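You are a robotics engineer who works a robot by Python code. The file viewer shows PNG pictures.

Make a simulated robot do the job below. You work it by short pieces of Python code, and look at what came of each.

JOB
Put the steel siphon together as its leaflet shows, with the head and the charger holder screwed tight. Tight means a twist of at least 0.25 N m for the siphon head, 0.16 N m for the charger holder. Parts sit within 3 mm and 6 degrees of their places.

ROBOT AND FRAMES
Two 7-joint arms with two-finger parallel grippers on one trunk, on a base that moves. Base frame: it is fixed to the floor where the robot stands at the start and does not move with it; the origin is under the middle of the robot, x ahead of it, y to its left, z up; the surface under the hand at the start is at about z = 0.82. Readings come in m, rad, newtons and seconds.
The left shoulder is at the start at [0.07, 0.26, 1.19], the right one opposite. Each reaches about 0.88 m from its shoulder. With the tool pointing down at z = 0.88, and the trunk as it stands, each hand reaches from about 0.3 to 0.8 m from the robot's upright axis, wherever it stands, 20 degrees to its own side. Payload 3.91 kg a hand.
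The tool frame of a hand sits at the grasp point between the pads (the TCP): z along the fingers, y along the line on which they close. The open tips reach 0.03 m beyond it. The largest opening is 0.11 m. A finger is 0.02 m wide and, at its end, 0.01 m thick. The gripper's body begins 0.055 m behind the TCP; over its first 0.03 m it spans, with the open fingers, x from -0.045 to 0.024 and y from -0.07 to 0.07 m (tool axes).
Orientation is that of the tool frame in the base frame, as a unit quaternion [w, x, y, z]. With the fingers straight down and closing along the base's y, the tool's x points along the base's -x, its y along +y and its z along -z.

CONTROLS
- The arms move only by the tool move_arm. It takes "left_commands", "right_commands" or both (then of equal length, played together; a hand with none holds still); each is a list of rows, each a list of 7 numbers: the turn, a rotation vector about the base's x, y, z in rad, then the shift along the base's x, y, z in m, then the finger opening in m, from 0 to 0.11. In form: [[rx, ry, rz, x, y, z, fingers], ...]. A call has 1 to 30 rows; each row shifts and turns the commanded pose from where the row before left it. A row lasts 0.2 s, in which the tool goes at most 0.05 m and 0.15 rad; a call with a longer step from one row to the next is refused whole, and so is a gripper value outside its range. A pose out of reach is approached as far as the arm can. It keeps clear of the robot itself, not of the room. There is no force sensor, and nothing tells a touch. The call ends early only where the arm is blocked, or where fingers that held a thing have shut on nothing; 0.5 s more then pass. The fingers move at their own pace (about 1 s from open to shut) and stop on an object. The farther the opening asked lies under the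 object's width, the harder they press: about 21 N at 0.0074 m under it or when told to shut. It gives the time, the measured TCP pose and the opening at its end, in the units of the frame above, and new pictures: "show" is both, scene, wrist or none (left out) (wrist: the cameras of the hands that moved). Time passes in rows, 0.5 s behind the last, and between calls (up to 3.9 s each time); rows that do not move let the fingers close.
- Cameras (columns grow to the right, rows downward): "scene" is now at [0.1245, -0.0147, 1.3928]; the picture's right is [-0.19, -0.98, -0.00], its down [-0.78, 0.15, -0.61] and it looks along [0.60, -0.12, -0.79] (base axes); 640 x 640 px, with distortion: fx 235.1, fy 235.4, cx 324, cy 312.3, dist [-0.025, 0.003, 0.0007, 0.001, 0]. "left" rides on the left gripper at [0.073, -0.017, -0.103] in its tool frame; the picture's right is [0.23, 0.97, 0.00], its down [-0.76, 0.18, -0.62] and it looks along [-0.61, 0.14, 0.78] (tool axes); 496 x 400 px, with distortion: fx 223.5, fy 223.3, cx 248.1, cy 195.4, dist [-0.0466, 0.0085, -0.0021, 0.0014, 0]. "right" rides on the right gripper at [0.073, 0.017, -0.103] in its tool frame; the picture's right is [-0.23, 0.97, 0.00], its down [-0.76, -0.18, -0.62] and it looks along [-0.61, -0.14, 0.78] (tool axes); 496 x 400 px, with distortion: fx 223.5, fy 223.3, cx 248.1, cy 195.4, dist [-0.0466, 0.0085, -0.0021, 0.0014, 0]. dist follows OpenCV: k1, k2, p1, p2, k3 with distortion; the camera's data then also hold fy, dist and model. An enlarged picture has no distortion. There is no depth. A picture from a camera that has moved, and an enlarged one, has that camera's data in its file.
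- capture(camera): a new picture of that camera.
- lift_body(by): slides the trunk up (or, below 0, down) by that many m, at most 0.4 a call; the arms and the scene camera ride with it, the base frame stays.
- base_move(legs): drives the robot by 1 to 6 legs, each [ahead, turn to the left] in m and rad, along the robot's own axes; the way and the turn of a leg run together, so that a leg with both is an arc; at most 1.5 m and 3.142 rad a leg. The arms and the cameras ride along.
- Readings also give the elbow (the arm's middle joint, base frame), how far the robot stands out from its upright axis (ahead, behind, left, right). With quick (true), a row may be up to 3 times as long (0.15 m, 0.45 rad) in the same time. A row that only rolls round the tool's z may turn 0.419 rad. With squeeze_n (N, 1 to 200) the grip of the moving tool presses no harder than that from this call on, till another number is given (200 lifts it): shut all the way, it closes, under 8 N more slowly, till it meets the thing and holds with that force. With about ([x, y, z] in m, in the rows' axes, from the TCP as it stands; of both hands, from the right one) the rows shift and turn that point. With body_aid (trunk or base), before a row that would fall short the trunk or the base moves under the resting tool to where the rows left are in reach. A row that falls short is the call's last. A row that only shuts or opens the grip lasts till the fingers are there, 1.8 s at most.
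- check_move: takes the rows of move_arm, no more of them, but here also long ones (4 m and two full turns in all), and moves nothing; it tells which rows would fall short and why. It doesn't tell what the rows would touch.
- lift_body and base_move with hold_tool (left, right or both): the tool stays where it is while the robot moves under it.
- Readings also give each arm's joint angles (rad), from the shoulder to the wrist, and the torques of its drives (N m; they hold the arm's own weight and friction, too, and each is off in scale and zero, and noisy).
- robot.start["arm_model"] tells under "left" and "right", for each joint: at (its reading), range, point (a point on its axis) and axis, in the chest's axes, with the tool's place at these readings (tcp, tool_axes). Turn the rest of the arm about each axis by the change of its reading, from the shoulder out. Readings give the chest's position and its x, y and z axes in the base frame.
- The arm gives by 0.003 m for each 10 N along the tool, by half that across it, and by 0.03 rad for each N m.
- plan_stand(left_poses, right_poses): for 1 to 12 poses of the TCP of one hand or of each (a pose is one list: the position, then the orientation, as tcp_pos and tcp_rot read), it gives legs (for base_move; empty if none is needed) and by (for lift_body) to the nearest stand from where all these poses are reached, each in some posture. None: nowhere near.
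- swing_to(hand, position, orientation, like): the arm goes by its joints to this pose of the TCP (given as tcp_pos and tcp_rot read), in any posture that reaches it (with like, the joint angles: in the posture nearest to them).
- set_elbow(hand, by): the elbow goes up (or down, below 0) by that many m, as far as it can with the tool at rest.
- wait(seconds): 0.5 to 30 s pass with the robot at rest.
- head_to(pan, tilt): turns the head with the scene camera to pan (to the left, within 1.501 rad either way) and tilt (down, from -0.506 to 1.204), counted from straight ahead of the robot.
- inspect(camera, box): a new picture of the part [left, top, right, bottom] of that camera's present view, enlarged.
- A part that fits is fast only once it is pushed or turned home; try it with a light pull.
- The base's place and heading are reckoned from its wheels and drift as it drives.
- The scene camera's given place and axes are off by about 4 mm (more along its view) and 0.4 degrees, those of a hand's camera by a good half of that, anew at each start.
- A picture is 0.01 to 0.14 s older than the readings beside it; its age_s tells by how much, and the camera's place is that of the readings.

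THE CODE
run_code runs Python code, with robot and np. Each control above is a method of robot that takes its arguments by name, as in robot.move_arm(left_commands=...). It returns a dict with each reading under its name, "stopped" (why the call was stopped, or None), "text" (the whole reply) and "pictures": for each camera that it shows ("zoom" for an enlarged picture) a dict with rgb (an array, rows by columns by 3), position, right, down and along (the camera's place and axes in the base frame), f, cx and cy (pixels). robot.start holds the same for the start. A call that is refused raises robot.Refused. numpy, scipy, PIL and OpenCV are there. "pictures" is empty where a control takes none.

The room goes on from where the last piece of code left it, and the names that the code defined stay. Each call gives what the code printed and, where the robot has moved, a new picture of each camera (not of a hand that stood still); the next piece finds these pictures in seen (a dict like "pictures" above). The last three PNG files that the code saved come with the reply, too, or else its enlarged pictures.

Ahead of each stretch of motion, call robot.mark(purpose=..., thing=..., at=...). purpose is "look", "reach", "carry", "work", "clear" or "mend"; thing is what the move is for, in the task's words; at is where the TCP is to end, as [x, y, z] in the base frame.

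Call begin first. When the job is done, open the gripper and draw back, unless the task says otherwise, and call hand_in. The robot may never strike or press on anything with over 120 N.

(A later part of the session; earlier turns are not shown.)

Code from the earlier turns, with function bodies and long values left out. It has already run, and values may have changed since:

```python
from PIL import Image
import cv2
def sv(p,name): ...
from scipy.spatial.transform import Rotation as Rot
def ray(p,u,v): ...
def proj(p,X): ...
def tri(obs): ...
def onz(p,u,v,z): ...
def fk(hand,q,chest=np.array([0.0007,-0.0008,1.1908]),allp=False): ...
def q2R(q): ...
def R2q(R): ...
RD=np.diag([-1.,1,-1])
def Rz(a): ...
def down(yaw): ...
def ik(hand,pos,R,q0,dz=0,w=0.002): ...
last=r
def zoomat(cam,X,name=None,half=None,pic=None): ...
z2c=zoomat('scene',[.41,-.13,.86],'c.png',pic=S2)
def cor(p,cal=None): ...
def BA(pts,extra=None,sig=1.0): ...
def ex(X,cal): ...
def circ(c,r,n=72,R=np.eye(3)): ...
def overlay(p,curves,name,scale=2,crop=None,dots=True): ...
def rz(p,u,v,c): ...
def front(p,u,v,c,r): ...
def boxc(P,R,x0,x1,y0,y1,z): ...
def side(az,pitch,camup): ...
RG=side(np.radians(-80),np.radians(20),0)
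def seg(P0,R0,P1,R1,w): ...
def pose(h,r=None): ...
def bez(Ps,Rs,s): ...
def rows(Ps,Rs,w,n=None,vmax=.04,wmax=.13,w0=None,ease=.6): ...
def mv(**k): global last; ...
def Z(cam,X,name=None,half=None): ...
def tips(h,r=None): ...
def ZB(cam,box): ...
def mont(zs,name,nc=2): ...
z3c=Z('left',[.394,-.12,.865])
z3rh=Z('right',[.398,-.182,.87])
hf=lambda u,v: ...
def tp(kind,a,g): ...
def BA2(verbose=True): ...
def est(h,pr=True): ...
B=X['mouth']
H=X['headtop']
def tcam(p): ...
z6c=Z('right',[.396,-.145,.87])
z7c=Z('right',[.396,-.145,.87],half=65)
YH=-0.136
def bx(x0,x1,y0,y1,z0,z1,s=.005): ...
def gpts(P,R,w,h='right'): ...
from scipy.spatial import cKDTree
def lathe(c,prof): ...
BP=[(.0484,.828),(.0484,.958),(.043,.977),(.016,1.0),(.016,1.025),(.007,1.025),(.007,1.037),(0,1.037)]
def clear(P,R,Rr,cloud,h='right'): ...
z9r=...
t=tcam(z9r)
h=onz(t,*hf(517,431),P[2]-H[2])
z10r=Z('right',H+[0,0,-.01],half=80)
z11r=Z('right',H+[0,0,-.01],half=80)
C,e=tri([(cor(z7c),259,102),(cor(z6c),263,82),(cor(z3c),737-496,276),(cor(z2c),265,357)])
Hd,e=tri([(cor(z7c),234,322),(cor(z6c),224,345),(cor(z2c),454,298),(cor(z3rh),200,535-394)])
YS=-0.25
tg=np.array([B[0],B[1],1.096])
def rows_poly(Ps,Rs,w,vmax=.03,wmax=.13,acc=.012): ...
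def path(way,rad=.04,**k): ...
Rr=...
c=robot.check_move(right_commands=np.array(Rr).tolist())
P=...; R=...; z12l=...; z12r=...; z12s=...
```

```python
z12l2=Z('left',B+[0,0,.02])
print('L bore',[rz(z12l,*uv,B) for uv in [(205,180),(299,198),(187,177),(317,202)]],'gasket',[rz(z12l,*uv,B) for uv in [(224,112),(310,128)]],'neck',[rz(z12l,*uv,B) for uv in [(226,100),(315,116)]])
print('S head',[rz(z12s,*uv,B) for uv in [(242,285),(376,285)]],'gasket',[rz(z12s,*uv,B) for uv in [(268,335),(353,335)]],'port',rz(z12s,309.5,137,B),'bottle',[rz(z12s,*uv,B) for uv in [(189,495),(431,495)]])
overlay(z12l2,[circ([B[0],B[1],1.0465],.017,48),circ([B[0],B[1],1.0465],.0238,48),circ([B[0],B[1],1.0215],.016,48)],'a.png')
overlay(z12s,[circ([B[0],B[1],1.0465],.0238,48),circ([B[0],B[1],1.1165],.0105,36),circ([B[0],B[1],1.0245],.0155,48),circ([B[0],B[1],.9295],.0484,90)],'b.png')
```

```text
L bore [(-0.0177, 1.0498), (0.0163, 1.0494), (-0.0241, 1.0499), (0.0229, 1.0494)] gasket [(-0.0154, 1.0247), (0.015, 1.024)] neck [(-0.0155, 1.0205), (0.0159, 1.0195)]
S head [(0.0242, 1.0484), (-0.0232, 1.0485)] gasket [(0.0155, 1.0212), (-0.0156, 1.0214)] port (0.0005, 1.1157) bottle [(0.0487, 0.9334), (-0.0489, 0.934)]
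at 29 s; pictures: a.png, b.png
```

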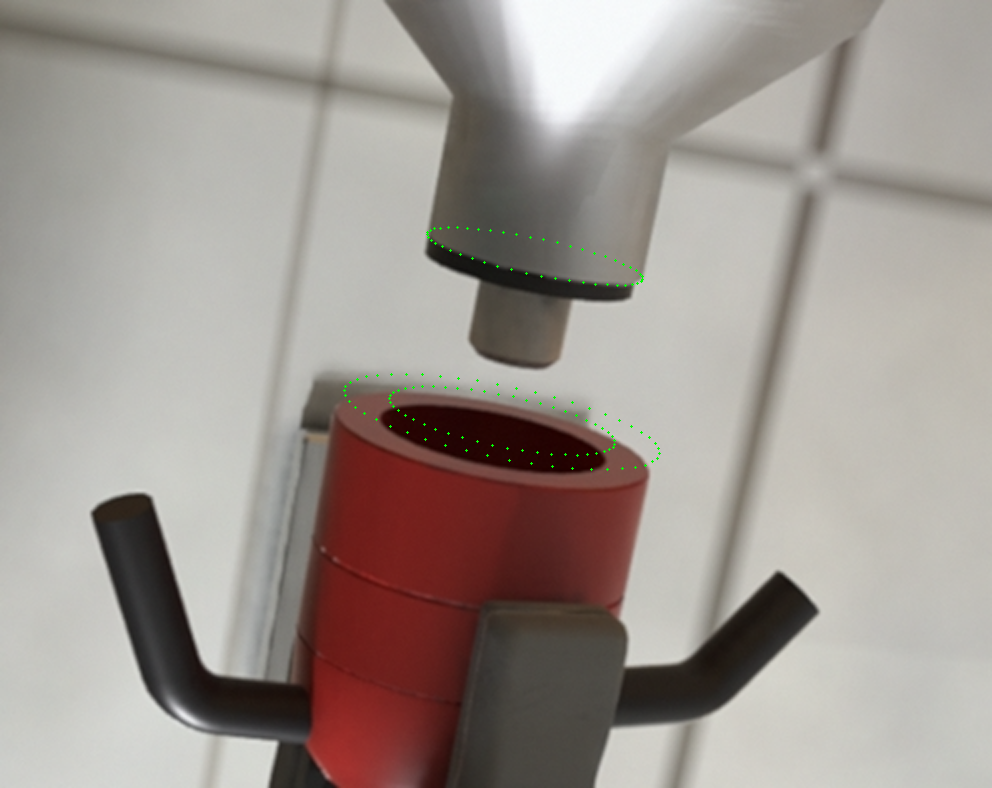

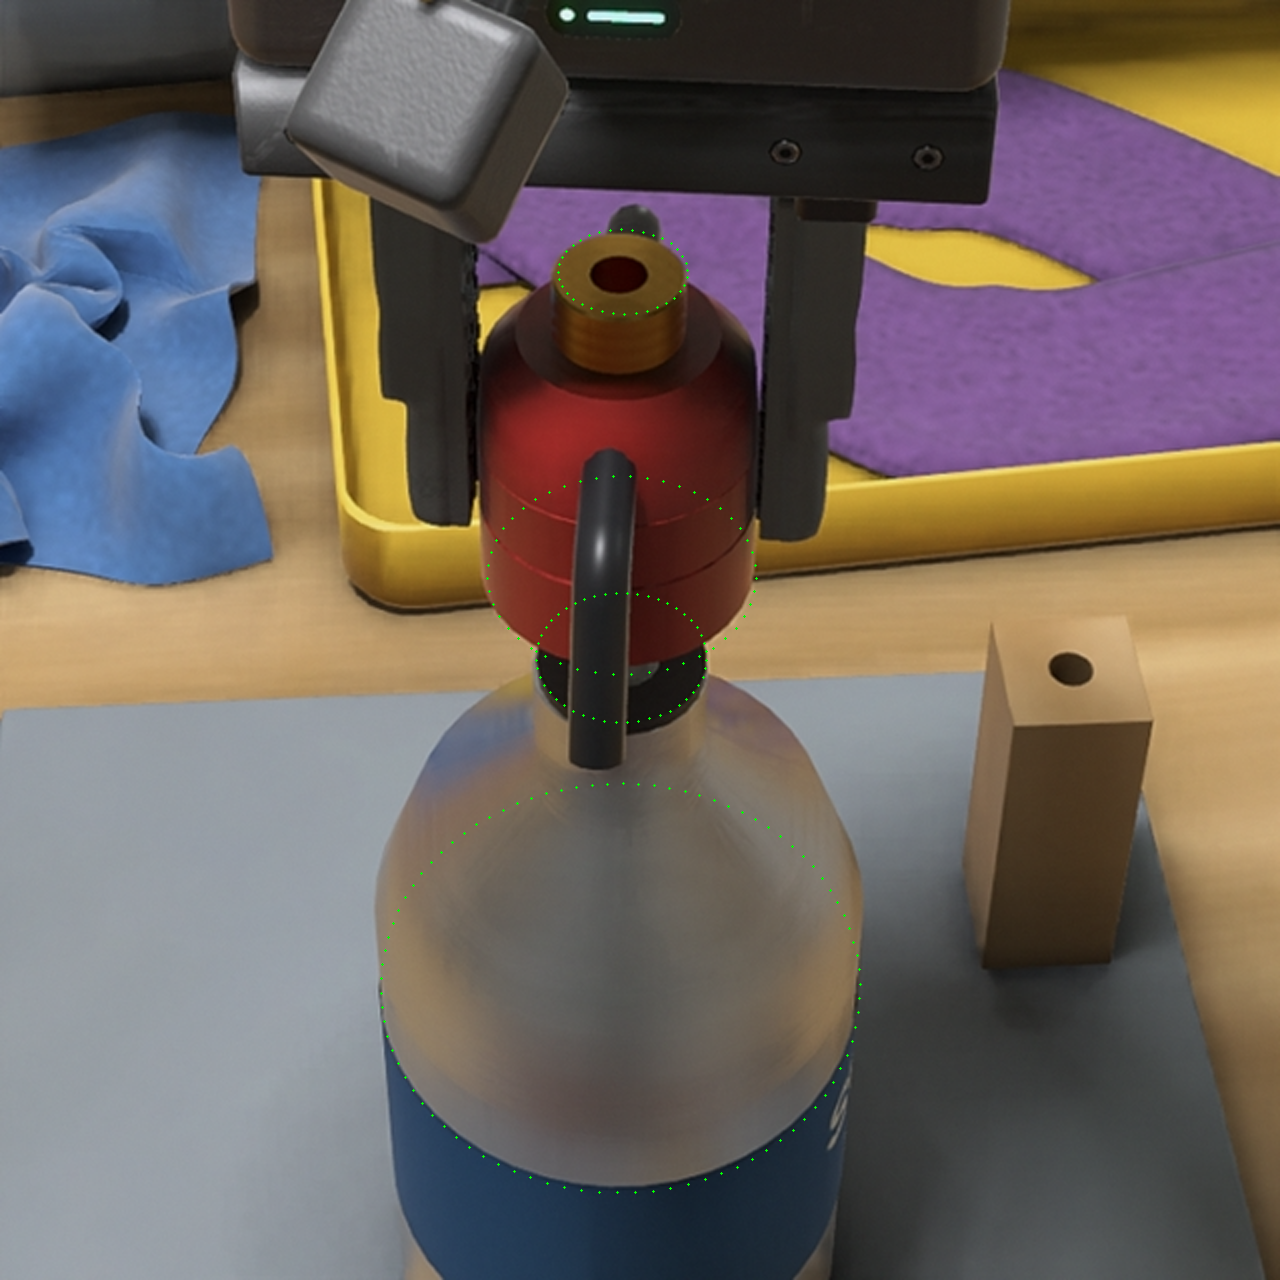

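```python
RG2=side(np.radians(-85),np.radians(20),0);PG=np.array([B[0],B[1],.915])-.014*RG2[:,2]
Pl,Rl=est('left')
Lr=path([(Pl,RG,.11),(PG-.11*RG2[:,2],RG2,.11),(PG,RG2,.11)],rad=.03,vmax=.03,acc=.008)
c=robot.check_move(left_commands=np.array(Lr).tolist());c1=clear(Pl,RG,Lr,lathe(B,BP),'left');c2=clear(Pl,RG,Lr,gpts(P,R,.048),'left');c3=clear(Pl,RG,Lr,lathe(C,[(.016,.83),(.016,.865),(.009,.865),(.009,.897)]),'left')
print(len(Lr),c['text'],c1,c2,c3)
if 'every row' in c['text'] and c1.min()>=5 and c3.min()>5:
    robot.mark(purpose='reach',thing='steel bottle',at=PG.tolist())
    mv(left_commands=Lr)
    Pl,Rl=est('left');print(PG);z13s=Z('scene',B+[0,0,-.06],'a.png')
```

```text
est left [0.439  0.1663 0.9905] | tcp [0.4391 0.1666 0.9904] fk [0.4386 0.1655 0.991 ] cam [0.4392 0.1664 0.9903]
13 every row is in reach [185 174 155 130 104  80  57  36  19   8   7   7   7] [211 201 187 169 153 139 130 121 103  91  86  85  85] [235 224 207 182 157 132 107  81  56  34  21  18  18]
left [ 0.4823 -0.0791  0.9208] rotvec vs down [-0.8962 -0.9865 -1.2783] w 0.1098 
  q [1.302, 0.422, -1.841, 1.822, -0.045, -0.021, 1.223] tau [20.6, -0.78, 8.43, 1.1, 1.99, 0.5, 0.31]
est left [ 0.482  -0.0787  0.9203] | tcp [ 0.4823 -0.0791  0.9208] fk [ 0.4815 -0.0792  0.9206] cam [ 0.482  -0.078   0.9197]
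[ 0.4823 -0.077   0.9198]
at 32 s; pictures: scene, left, a.png
```

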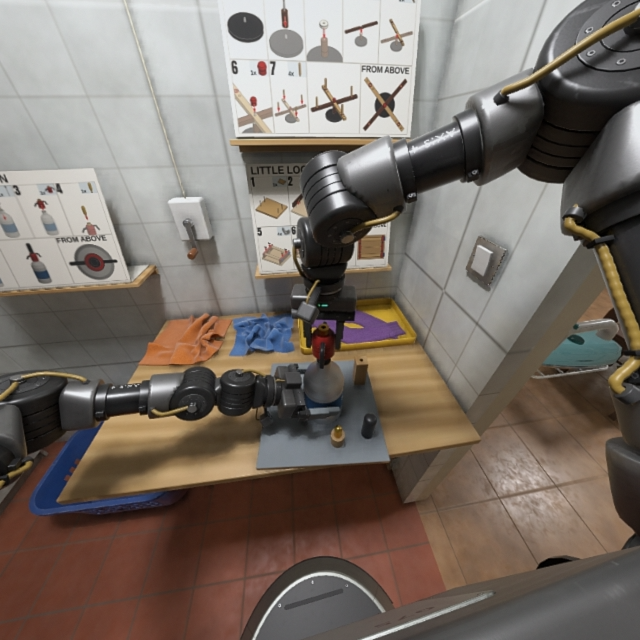

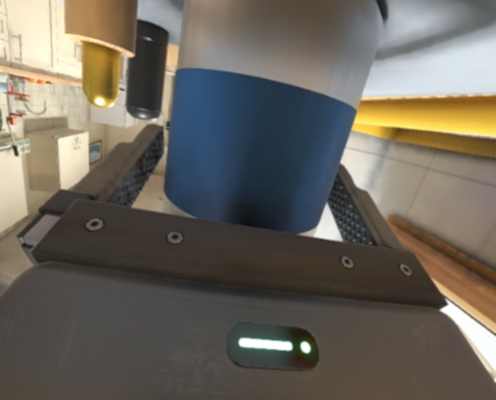

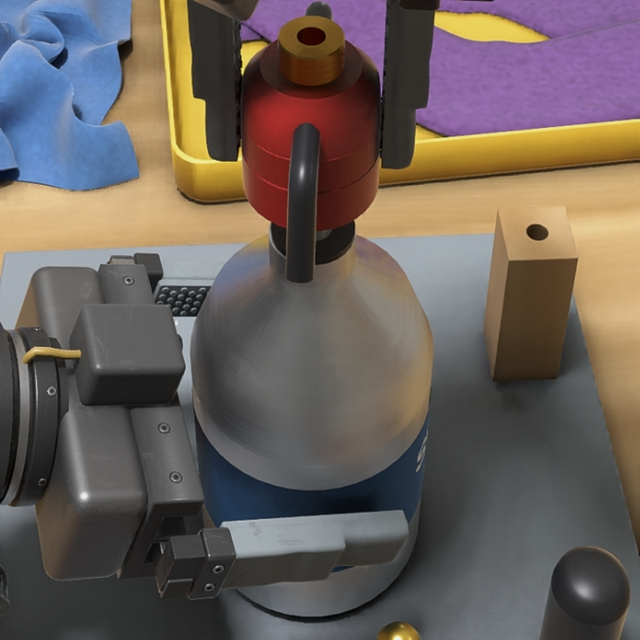

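```python
za=ZB('left',[135,50,218,117]);zb=ZB('left',[310,85,393,152]);mont([za,zb],'a.png')
def blue_edge(z,row,sidex):
    a=np.asarray(z['rgb']).astype(float)[row];m=np.where((a[:,2]-a[:,0]>18)&(a[:,0]<90))[0];return (m.min()-.5 if sidex<0 else m.max()+.5)
def wcam(p,P,R):
    t=tcam(p);q=dict(t);q['position']=P+R@t['position']
    for k in ('right','down','along'): q[k]=R@t[k]
    return q
ax=Pl+Rl[:,2]*.0125
for row in (200,260,320):
    print(blue_edge(za,row,-1),blue_edge(zb,row,1),rz(wcam(za,Pl,Rl),blue_edge(za,row,-1),row,ax),rz(wcam(zb,Pl,Rl),blue_edge(zb,row,1),row,ax))
```

```text
238.5 261.5 (-0.0478, 0.878) (0.0483, 0.8756)
232.5 240.5 (-0.0478, 0.8828) (0.0483, 0.8806)
227.5 219.5 (-0.0477, 0.8877) (0.0483, 0.8857)
at 32 s; pictures: a.png
```

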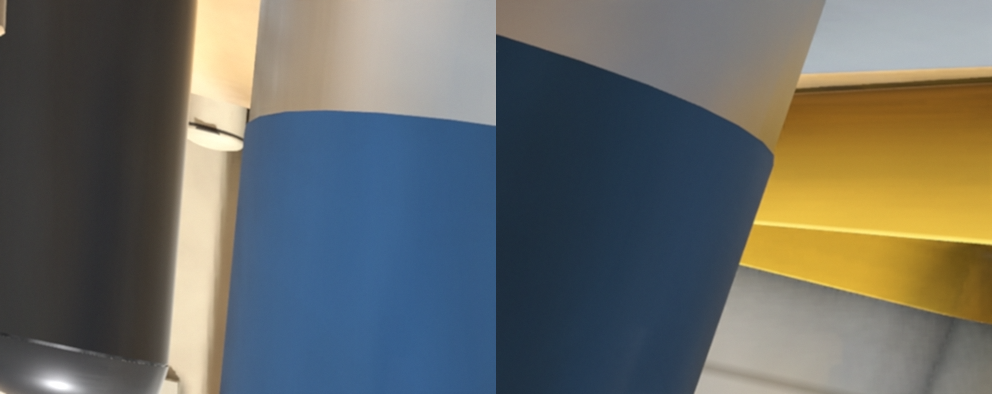

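```python
robot.mark(purpose='reach',thing='steel bottle',at=Pl.tolist())
mv(left_commands=[[0,0,0,0,0,0,.08]])
BOXS=[270,315,377,422]
z14s=Z('scene',B+[0,0,-.06]);z14r=Z('right',B+[0,0,.02],half=80)
def same(p,ref):
    M=np.array([[ref['f']/p['f'],0,ref['cx']-p['cx']*ref['f']/p['f']],[0,ref['f']/p['f'],ref['cy']-p['cy']*ref['f']/p['f']]]);H_,W_=ref['rgb'].shape[:2]
    return cv2.warpAffine(np.asarray(p['rgb']).astype(np.uint8),M,(W_,H_),flags=cv2.INTER_CUBIC)
def diff(p,ref,name,s=2):
    a=cv2.cvtColor(same(p,ref),cv2.COLOR_RGB2GRAY);b=cv2.cvtColor(np.asarray(ref['rgb']).astype(np.uint8),cv2.COLOR_RGB2GRAY)
    Image.fromarray(cv2.resize(np.dstack([a,b,b]),None,fx=s,fy=s,interpolation=cv2.INTER_CUBIC)).save(name)
diff(z14s,z13s,'a.png');diff(z14r,z12r,'b.png')
```

```text
left [ 0.4828 -0.0789  0.9203] rotvec vs down [-0.8957 -0.9837 -1.2776] w 0.0935 
  q [1.302, 0.424, -1.841, 1.82, -0.045, -0.019, 1.223] tau [21.21, -1.47, 8.58, 2.06, 1.84, 0.51, 0.34]
at 33 s; pictures: scene, left, a.png, b.png
```

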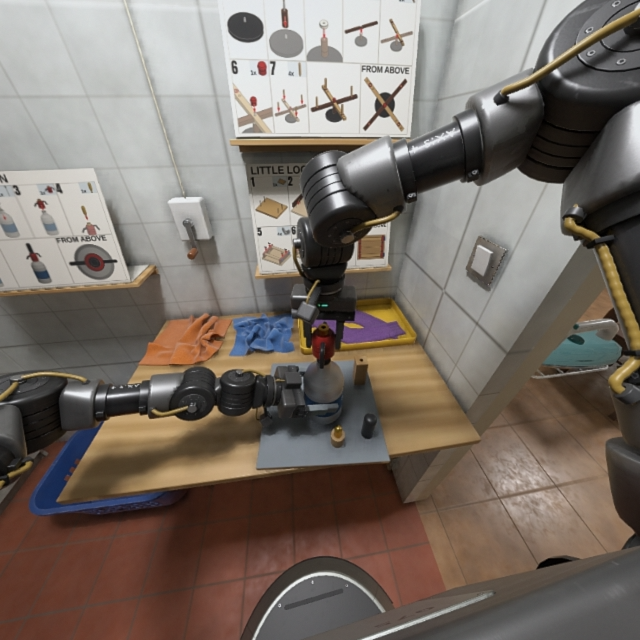

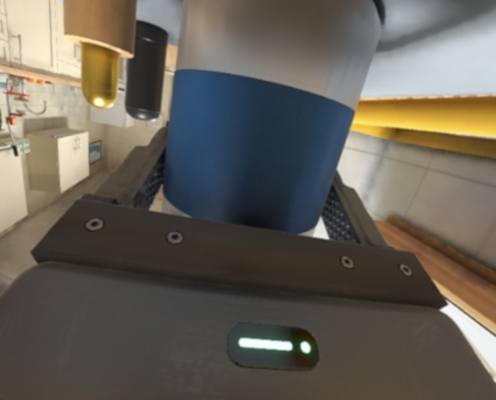

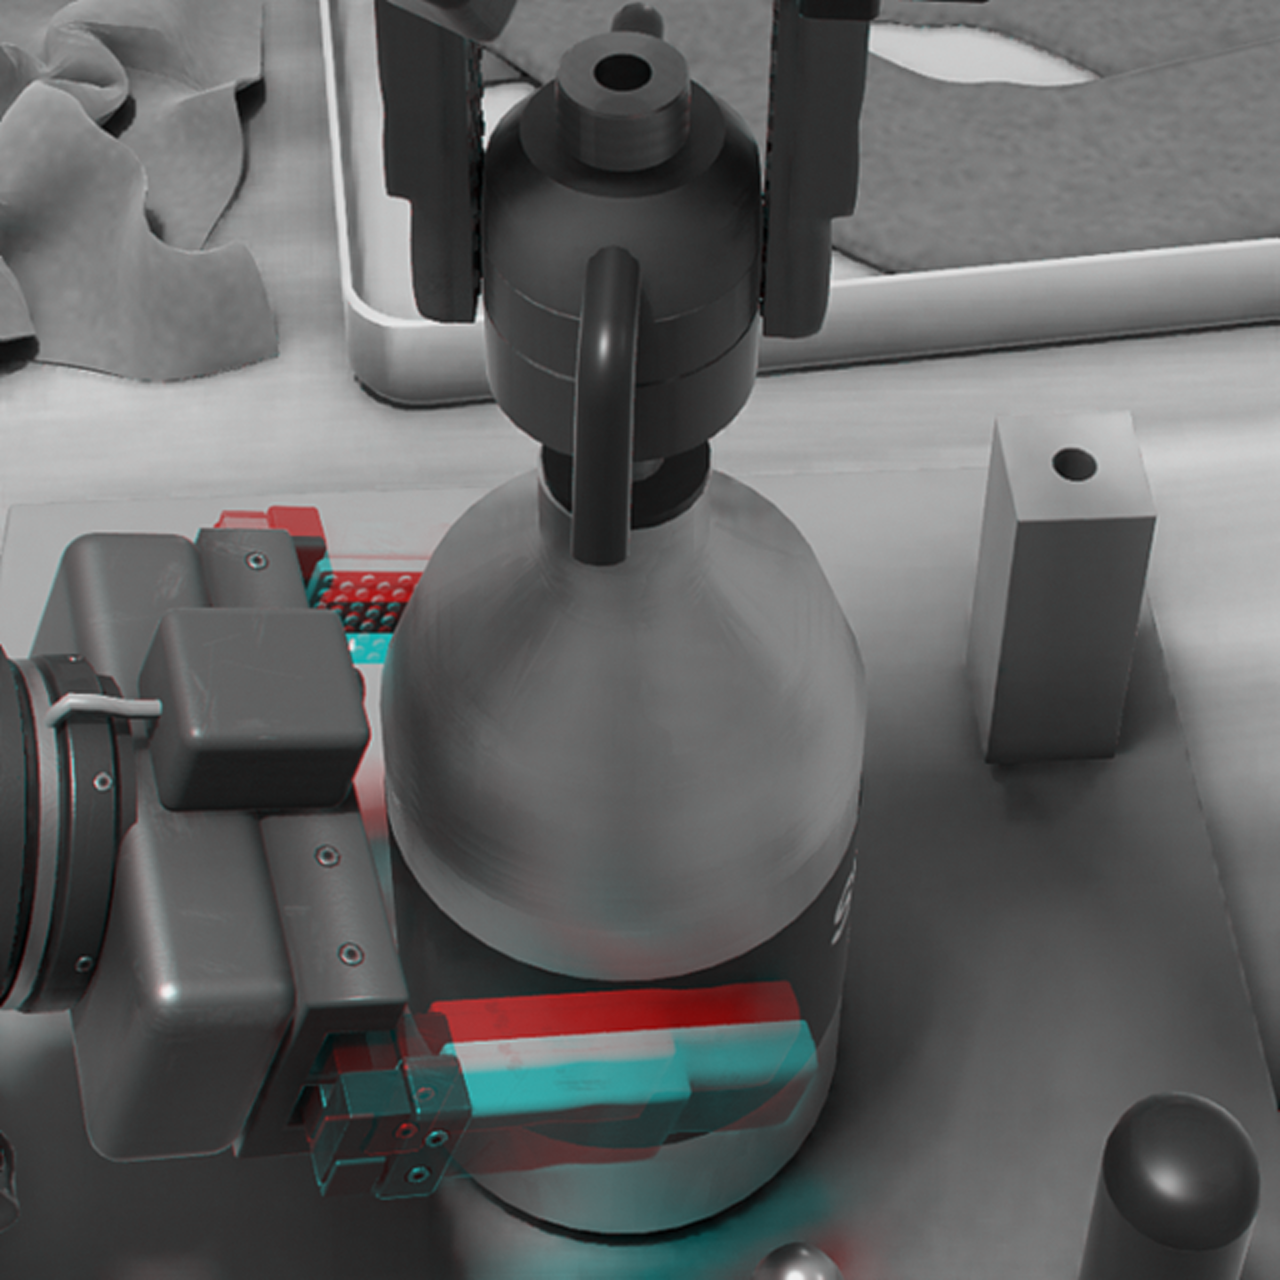

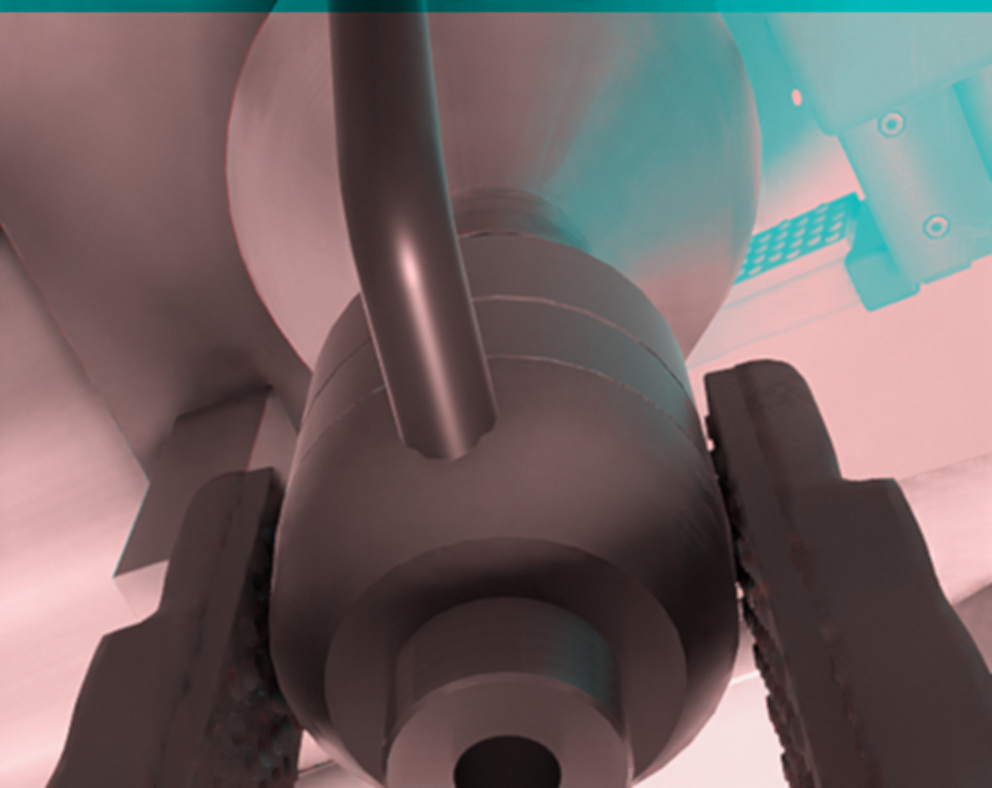

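```python
def jac(h,q):
    q=np.array(q);T0,R0=fk(h,q);J=[]
    for i in range(7):
        d=np.zeros(7);d[i]=1e-5;T1,R1=fk(h,q+d);J.append(np.r_[T1-T0,Rot.from_matrix(R1@R0.T).as_rotvec()]/1e-5)
    return np.array(J).T
r=robot.capture(camera='right');print(r.keys())
CMD=P.copy();YAW=YS;LOG=[]
def step(Rr,**k):
    global CMD,YAW,P,R
    Rr=np.array(Rr,float);mv(right_commands=Rr,**k);CMD=CMD+Rr[:,3:6].sum(0);YAW+=Rr[:,2].sum()
    P,R=est('right',False);e=Rot.from_matrix(R@down(YAW).T).as_rotvec()
    print('  cmd',CMD,'yaw %.3f'%YAW,'err mm',(P-CMD)*1000,'rot err',e,'\n  left tau',last['left_joint torques'],last['left_tcp_pos']);LOG.append((CMD.copy(),YAW,P,e,last['right_joint torques'],last['left_joint torques']))
robot.mark(purpose='carry',thing='siphon head',at=[B[0],B[1],1.06])
step([[0,0,0,.0005,-.0004,-.005,0],[0,0,0,.0003,-.0002,-.008,0],[0,0,0,0,0,-.007,0],[0,0,0,0,0,-.005,0],[0,0,0,0,0,-.004,0],[0,0,0,0,0,-.003,0],[0,0,0,0,0,-.002,0]])
z15s=Z('scene',B+[0,0,-.02],'a.png');z15r=Z('right',B+[0,0,.04],'b.png',half=80)
```

```text
dict_keys(['stopped', 'text', 'taken', 'pictures'])
right [ 0.4855 -0.0901  1.0614] rotvec vs down [ 0.004   0.002  -0.2527] w 0.0478 
  q [2.285, 0.147, -2.175, 1.871, -0.904, 0.543, -2.766] tau [20.23, 1.55, 4.11, -3.49, 0.06, 0.11, 0.03]
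  cmd [ 0.4837 -0.0904  1.063 ] yaw -0.250 err mm [ 1.6508  0.0485 -0.7703] rot err [ 0.0042  0.0015 -0.0027] 
  left tau [20.79, -1.73, 8.33, 1.82, 1.87, 0.57, 0.34] [0.4828, -0.0789, 0.9203]
at 34 s; pictures: scene, right, a.png, b.png
```

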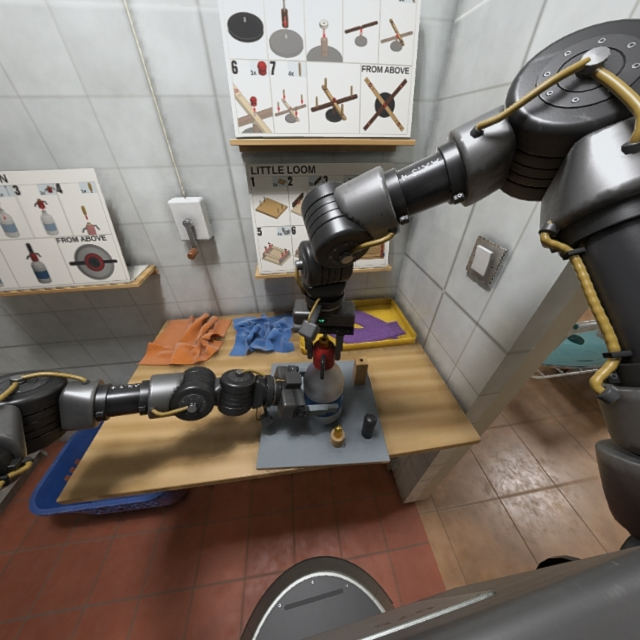

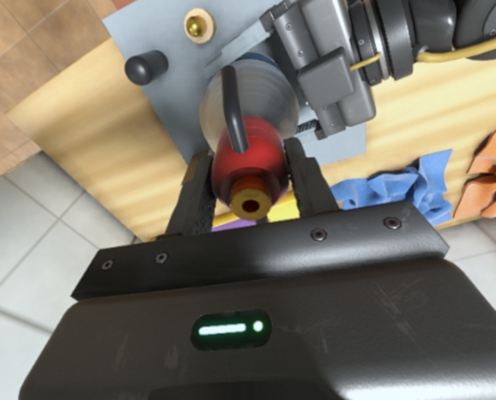

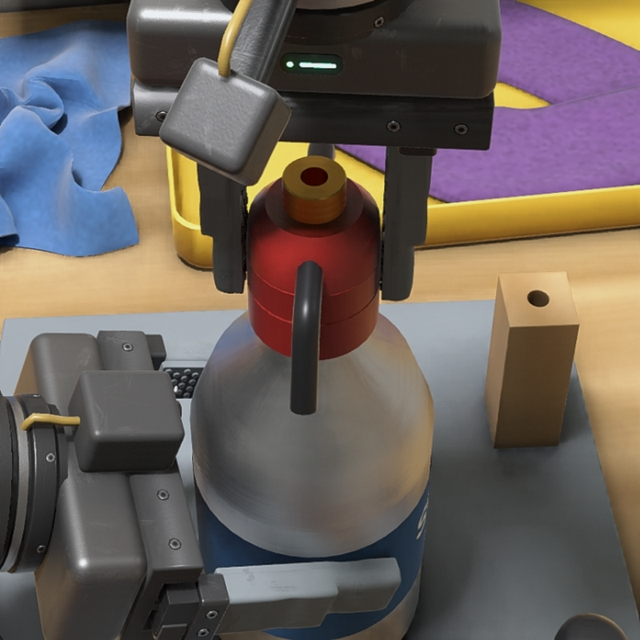

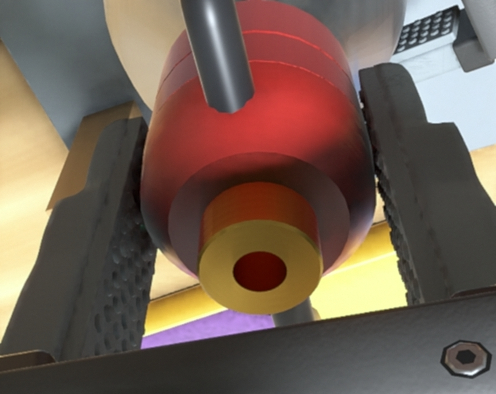

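```python
def fixs(p):
    q=dict(p)
    for k in ('position','right','down','along'): q[k]=z12s[k]
    return q
from scipy import ndimage as ndi
def hole(p,guess,rad):
    a=np.asarray(p['rgb']).astype(float);u,v=int(guess[0]),int(guess[1]);v0,u0=max(0,v-rad),max(0,u-rad);s=a[v0:v+rad,u0:u+rad]
    br=(s[...,1]>.55*s[...,0])&(s[...,2]<.6*s[...,1])&(s[...,0]>45);g=np.median(s[...,1][br]);br=br&(s[...,1]>.55*g)
    br=ndi.binary_closing(br);h=ndi.binary_fill_holes(br)&~br;l,n=ndi.label(h)
    if n==0: return None
    k=1+np.argmax(ndi.sum(h,l,range(1,n+1)));c=ndi.center_of_mass(l==k);return c[1]+u0,c[0]+v0
def port(name=None):
    z=Z('scene',B+[0,0,-.0],name);uv=hole(z,proj(cor(z),P+[0,0,.019])[0],45)
    zr=Z('right',P+[0,0,.0],half=80);uw=hole(zr,proj(tcam(zr),[0,0,-.019])[0],80)
    print('  port scene',uv and rz(fixs(z),*uv,B),'in hand',uw and onz(tcam(zr),*uw,-.019));return z,zr
port()
step([[0,0,0,-.0004,0,-.002,0],[0,0,0,-.0004,0,-.002,0],[0,0,0,0,0,-.001,0]]);z16s,z16r=port('a.png')
```

```text
port scene (0.0001, 1.0823) in hand [-0.0008  0.0001 -0.019 ]
right [ 0.4841 -0.0901  1.0586] rotvec vs down [ 0.002   0.002  -0.2527] w 0.0478 
  q [2.279, 0.145, -2.175, 1.874, -0.902, 0.534, -2.763] tau [18.53, 1.24, 2.65, -3.09, -0.27, 0.29, -0.06]
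  cmd [ 0.4829 -0.0904  1.058 ] yaw -0.250 err mm [1.4173 0.5397 0.7131] rot err [ 0.0022  0.0017 -0.0027] 
  left tau [20.79, -1.76, 8.75, 2.07, 1.85, 0.69, 0.34] [0.4814, -0.0785, 0.9188]
  port scene (0.0001, 1.0781) in hand [-0.0006  0.     -0.019 ]
at 35 s; pictures: scene, right, a.png
```

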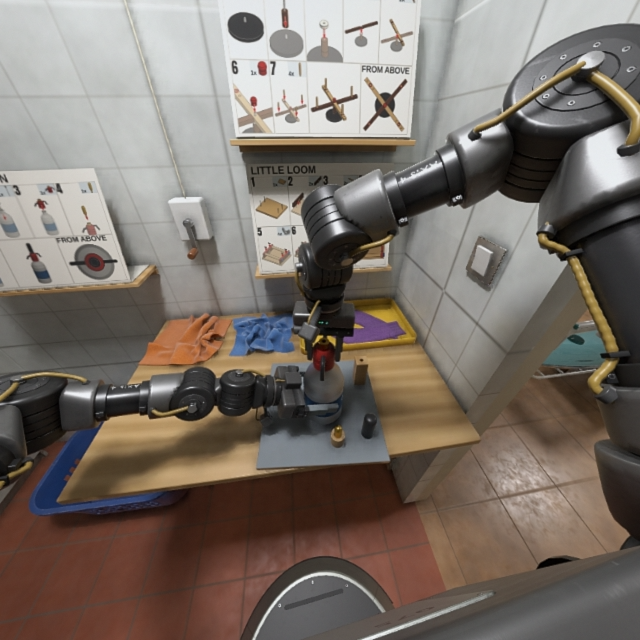

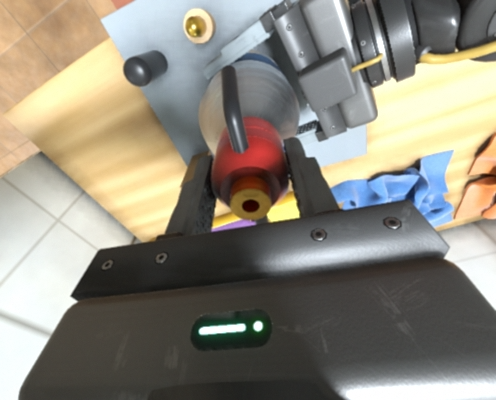

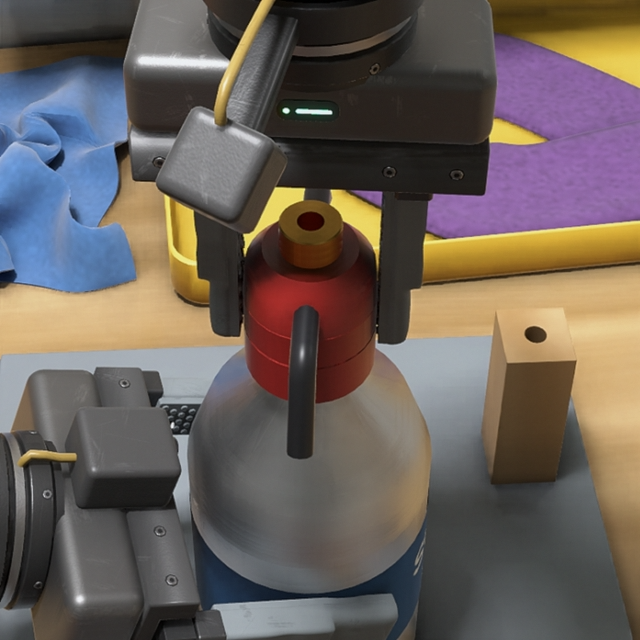

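```python
def turn(a,dz,dxy=(0,0),w=0,per=.14):
    n=int(np.ceil(abs(a)/per));step([[0,0,-a/n,dxy[0]/n,dxy[1]/n,dz/n,w]]*n)
robot.mark(purpose='work',thing='siphon head',at=[B[0],B[1],1.055])
turn(1.5,-.0008);z17s,z17r=port('a.png')
```

```text
right [ 0.4837 -0.0893  1.0581] rotvec vs down [ 0.0023 -0.     -1.7449] w 0.0478 
  q [2.182, 0.192, -2.016, 1.861, -1.096, 0.485, -1.316] tau [19.15, 1.3, 4.04, -3.08, -0.17, -0.02, 0.02]
  cmd [ 0.4829 -0.0904  1.0572] yaw -1.750 err mm [0.5392 0.215  0.8381] rot err [ 0.0013 -0.0015  0.0051] 
  left tau [20.66, -2.35, 8.69, 2.13, 2.27, 0.76, 0.25] [0.4814, -0.0785, 0.9188]
numpy/_core/fromnumeric.py:3860: RuntimeWarning: Mean of empty slice.
  return _methods._mean(a, axis=axis, dtype=dtype,
numpy/_core/_methods.py:144: RuntimeWarning: invalid value encountered in scalar divide
  ret = ret.dtype.type(ret / rcount)
  port scene None in hand [-0.0007 -0.     -0.019 ]
at 38 s; pictures: scene, right, a.png
```

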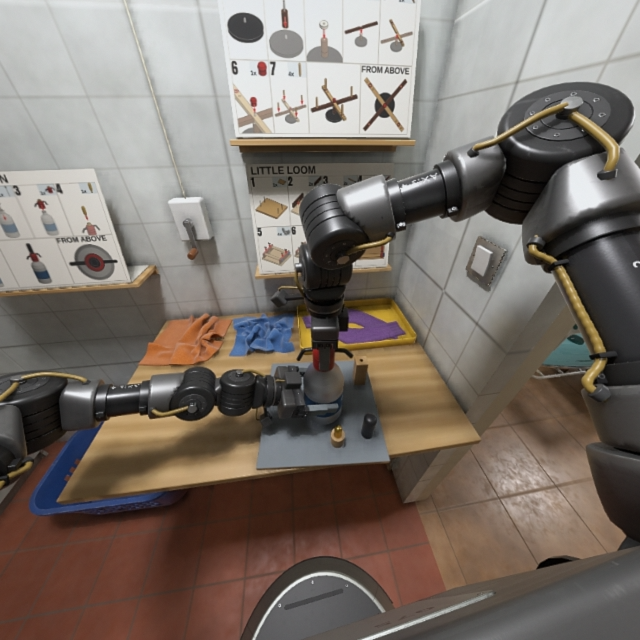

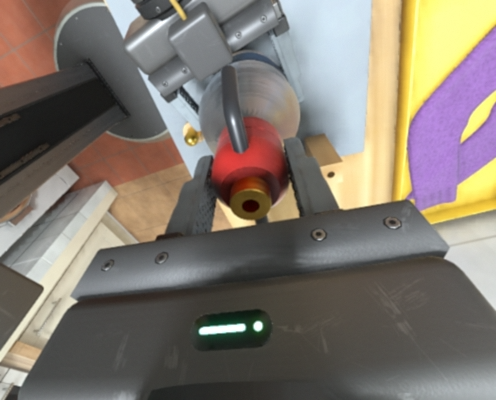

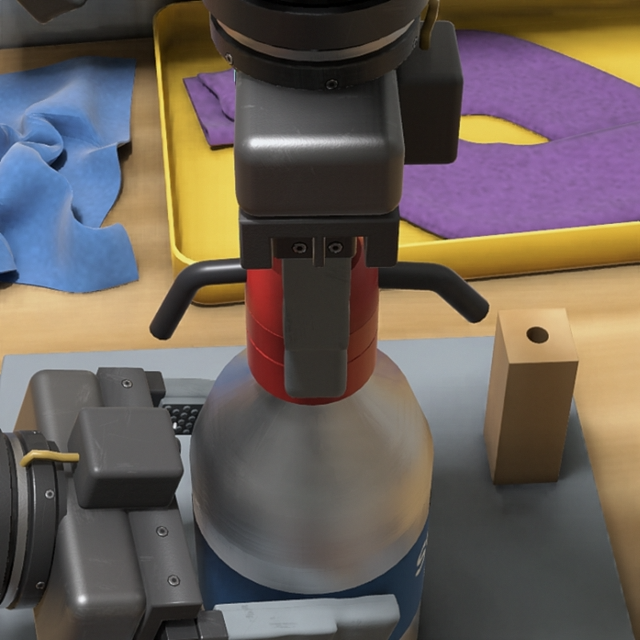

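```python
import warnings;warnings.filterwarnings('ignore')
def hbot(z):
    a=np.asarray(z['rgb']).astype(float);f=fixs(z);u0,v0=proj(cor(f),[B[0],B[1],1.008])[0];red=(a[...,0]-a[...,1])/(a[...,0]+a[...,1]+1);out=[]
    for u in range(int(u0)-42,int(u0)+43,2):
        col=red[int(v0):int(v0)+75,u];i=np.where(col>.38)[0]
        if len(i)==0 or i[-1]>72: continue
        i=i[-1];v=int(v0)+i+(col[i]-.38)/(col[i]-col[i+1]);out.append(front(f,u,v,B,.0237)[2])
    return round(float(np.nanmedian(out)),5)
print([hbot(z) for z in (z15s,z16s,z17s)])
def chk(name='a.png'):
    z=Z('scene',B+[0,0,-.03],name);print('  head bottom',hbot(z));return z
turn(1.2,-.0008);z18s=chk()
```

```text
[1.01586, 1.01193, 1.01101]
right [ 0.4833 -0.0891  1.0574] rotvec vs down [ 0.003  -0.     -2.9472] w 0.0478 
  q [2.119, 0.215, -1.918, 1.85, -1.208, 0.452, -0.143] tau [18.14, 0.91, 3.44, -1.84, -0.51, 0.4, 0.03]
  cmd [ 0.4829 -0.0904  1.0564] yaw -2.950 err mm [0.0208 0.78   1.0139] rot err [ 0.0002 -0.002   0.0028] 
  left tau [21.07, -2.19, 8.45, 2.22, 2.11, 0.64, 0.3] [0.4813, -0.0786, 0.9188]
  head bottom 1.01034
at 40 s; pictures: scene, right, a.png
```

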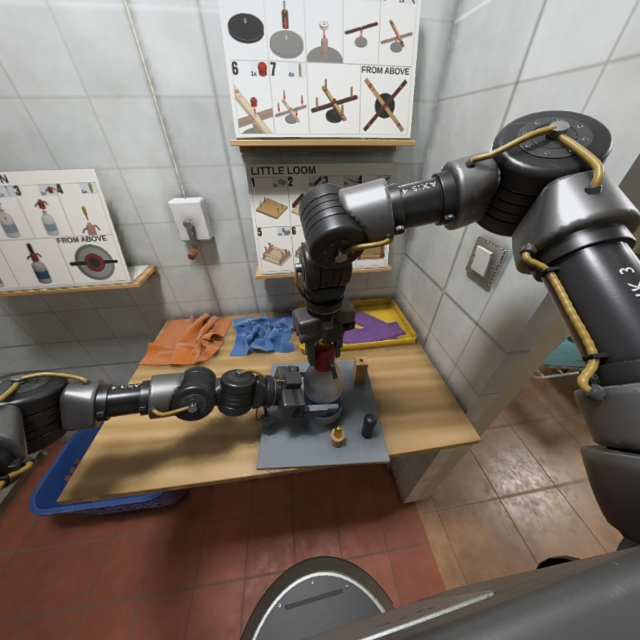

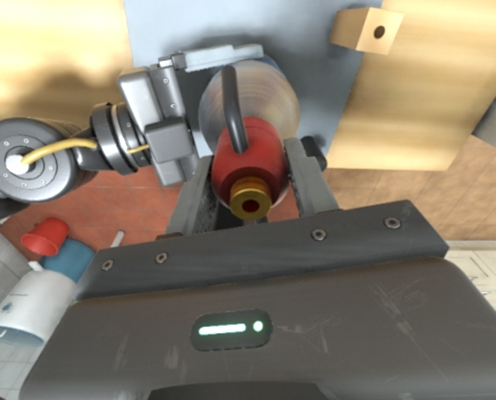

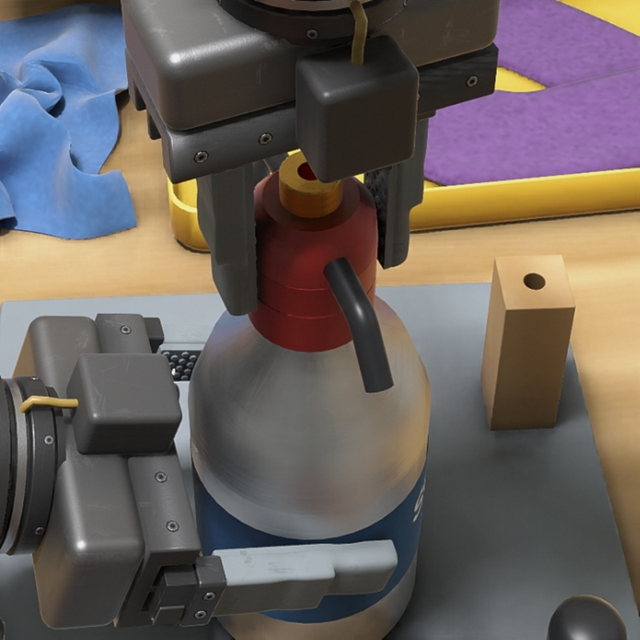

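```python
for i in range(4):
    turn(.76,-.00042);z=chk()
    if last['stopped'] or last['right_joint torques'][6]>.14: break
print(last['text'])
```

```text
right [ 0.4833 -0.0889  1.0572] rotvec vs down [0.    0.    2.574] w 0.0478 
  q [2.103, 0.218, -1.892, 1.845, -1.237, 0.447, 0.613] tau [18.25, 1.14, 3.47, -1.71, -0.48, 0.16, 0.08]
  cmd [ 0.4829 -0.0904  1.056 ] yaw -3.710 err mm [0.1697 0.4573 1.0486] rot err [0.     0.     0.0008] 
  left tau [21.13, -1.55, 8.33, 2.07, 2.16, 0.69, 0.24] [0.4813, -0.0787, 0.9188]
  head bottom 1.011
right [ 0.4836 -0.0889  1.057 ] rotvec vs down [ 0.0023 -0.0023  1.8146] w 0.0478 
  q [2.105, 0.22, -1.894, 1.845, -1.232, 0.449, 1.37] tau [18.35, 0.55, 3.41, -1.85, -0.64, 0.34, 0.07]
  cmd [ 0.4829 -0.0904  1.0556] yaw -4.470 err mm [0.599  0.8116 1.5202] rot err [0.0028 0.0003 0.0014] 
  left tau [21.71, -0.8, 8.74, 2.05, 1.92, 0.58, 0.4] [0.4812, -0.0788, 0.9189]
  head bottom 1.01092
right [ 0.483  -0.0895  1.0581] rotvec vs down [0.0021 0.     1.0561] w 0.0478 
  q [2.098, 0.22, -1.887, 1.841, -1.241, 0.445, 2.128] tau [17.27, 0.53, 2.93, -1.39, -0.43, 0.36, 0.06]
  cmd [ 0.4829 -0.0904  1.0552] yaw -5.230 err mm [0.2401 0.8361 2.0767] rot err [0.0017 0.001  0.003 ] 
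  left tau [21.18, -1.63, 8.6, 1.86, 2.11, 0.57, 0.25] [0.4812, -0.0787, 0.9188]
  head bottom 1.01047
right [ 0.4833 -0.0897  1.0579] rotvec vs down [ 0.002  -0.002   0.2889] w 0.0478 
  q [2.086, 0.223, -1.869, 1.84, -1.262, 0.435, 2.889] tau [17.45, 0.72, 3.16, -1.26, -0.47, 0.11, 0.06]
  cmd [ 0.4829 -0.0904  1.0548] yaw -5.990 err mm [0.9113 0.1419 1.7193] rot err [ 0.0023 -0.0017 -0.0043] 
  left tau [20.95, -1.42, 9.03, 1.89, 2.32, 0.72, 0.23] [0.4812, -0.0787, 0.9188]
  head bottom 1.00978
time_s: 46.2
left_tcp_pos: [0.4812, -0.0787, 0.9188]
left_tcp_rot: [0.425, 0.553, 0.603, -0.387]
left_width: 0.0934
left_joint angles: [1.302, 0.422, -1.841, 1.819, -0.045, -0.017, 1.223]
left_joint torques: [20.95, -1.42, 9.03, 1.89, 2.32, 0.72, 0.23]
left_elbow: [0.4132, 0.3895, 1.0876]
right_tcp_pos: [0.4833, -0.0897, 1.0579]
right_tcp_rot: [0.001, -0.144, 0.99, 0.001]
right_width: 0.0478
right_joint angles: [2.086, 0.223, -1.869, 1.84, -1.262, 0.435, 2.889]
right_joint torques: [17.45, 0.72, 3.16, -1.26, -0.47, 0.11, 0.06]
right_elbow: [0.4006, -0.315, 1.3676]
right joints allow a turn about the tool's z of: [0.0, -6.109]
trunk travel left (down, up): [-0.7, 0.24]
robot x, y, heading: [0.001, -0.0045, 0.001]
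stands out: [0.544, 0.284, 0.457, 0.378]
chest position: [0.0008, 0.0007, 1.1895]
chest axes: [[1.0, 0.0, 0.0001], [0.0, 1.0, -0.0003], [-0.0001, 0.0003, 1.0]]
head pan, tilt: [-0.199, 0.649]
at 46 s; pictures: scene, right, a.png
```

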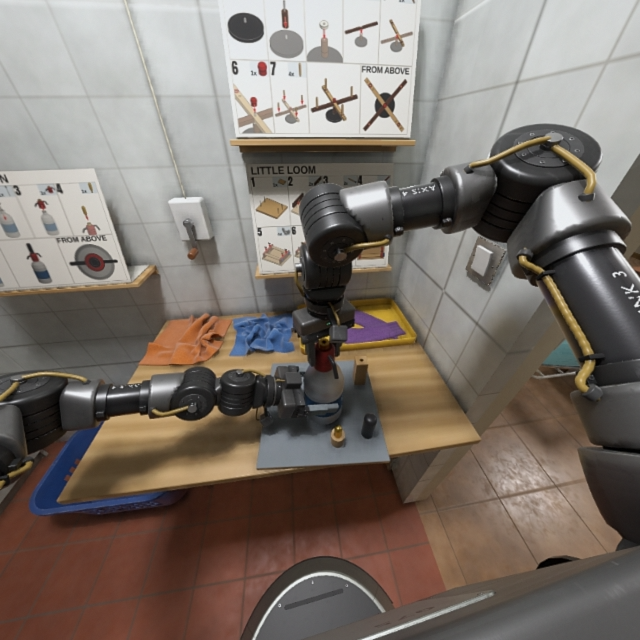

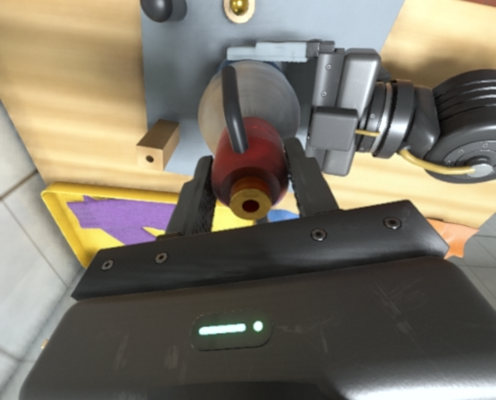

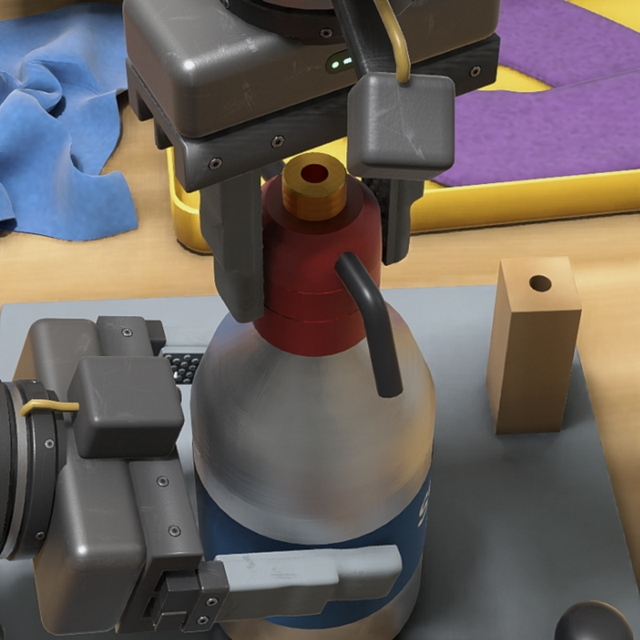

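```python
z19s,z19r=port();diff(z19s,z16s,'a.png')
robot.mark(purpose='work',thing='siphon head',at=[B[0],B[1],1.058])
step([[0,0,0,.0002,.0002,.002,0],[0,0,0,.0002,.0001,.002,0]]);z20s,z20r=port();print(hbot(z20s));diff(z20s,z19s,'b.png')
```

```text
port scene (-0.0001, 1.0761) in hand [-0.0007  0.     -0.019 ]
right [ 0.4832 -0.0896  1.0579] rotvec vs down [ 0.002  -0.002   0.2869] w 0.0478 
  q [2.086, 0.223, -1.868, 1.841, -1.262, 0.435, 2.892] tau [22.1, 1.08, 5.85, -2.18, -0.17, 0.45, 0.04]
  cmd [ 0.4833 -0.0901  1.0588] yaw -5.990 err mm [ 0.4678 -0.1065 -2.297 ] rot err [ 0.0023 -0.0017 -0.0063] 
  left tau [21.94, -0.9, 8.47, 1.55, 2.13, 0.28, 0.4] [0.4812, -0.0787, 0.9188]
  port scene (0.0002, 1.0762) in hand [-0.0007  0.     -0.019 ]
1.00986
at 47 s; pictures: scene, a.png, b.png
```

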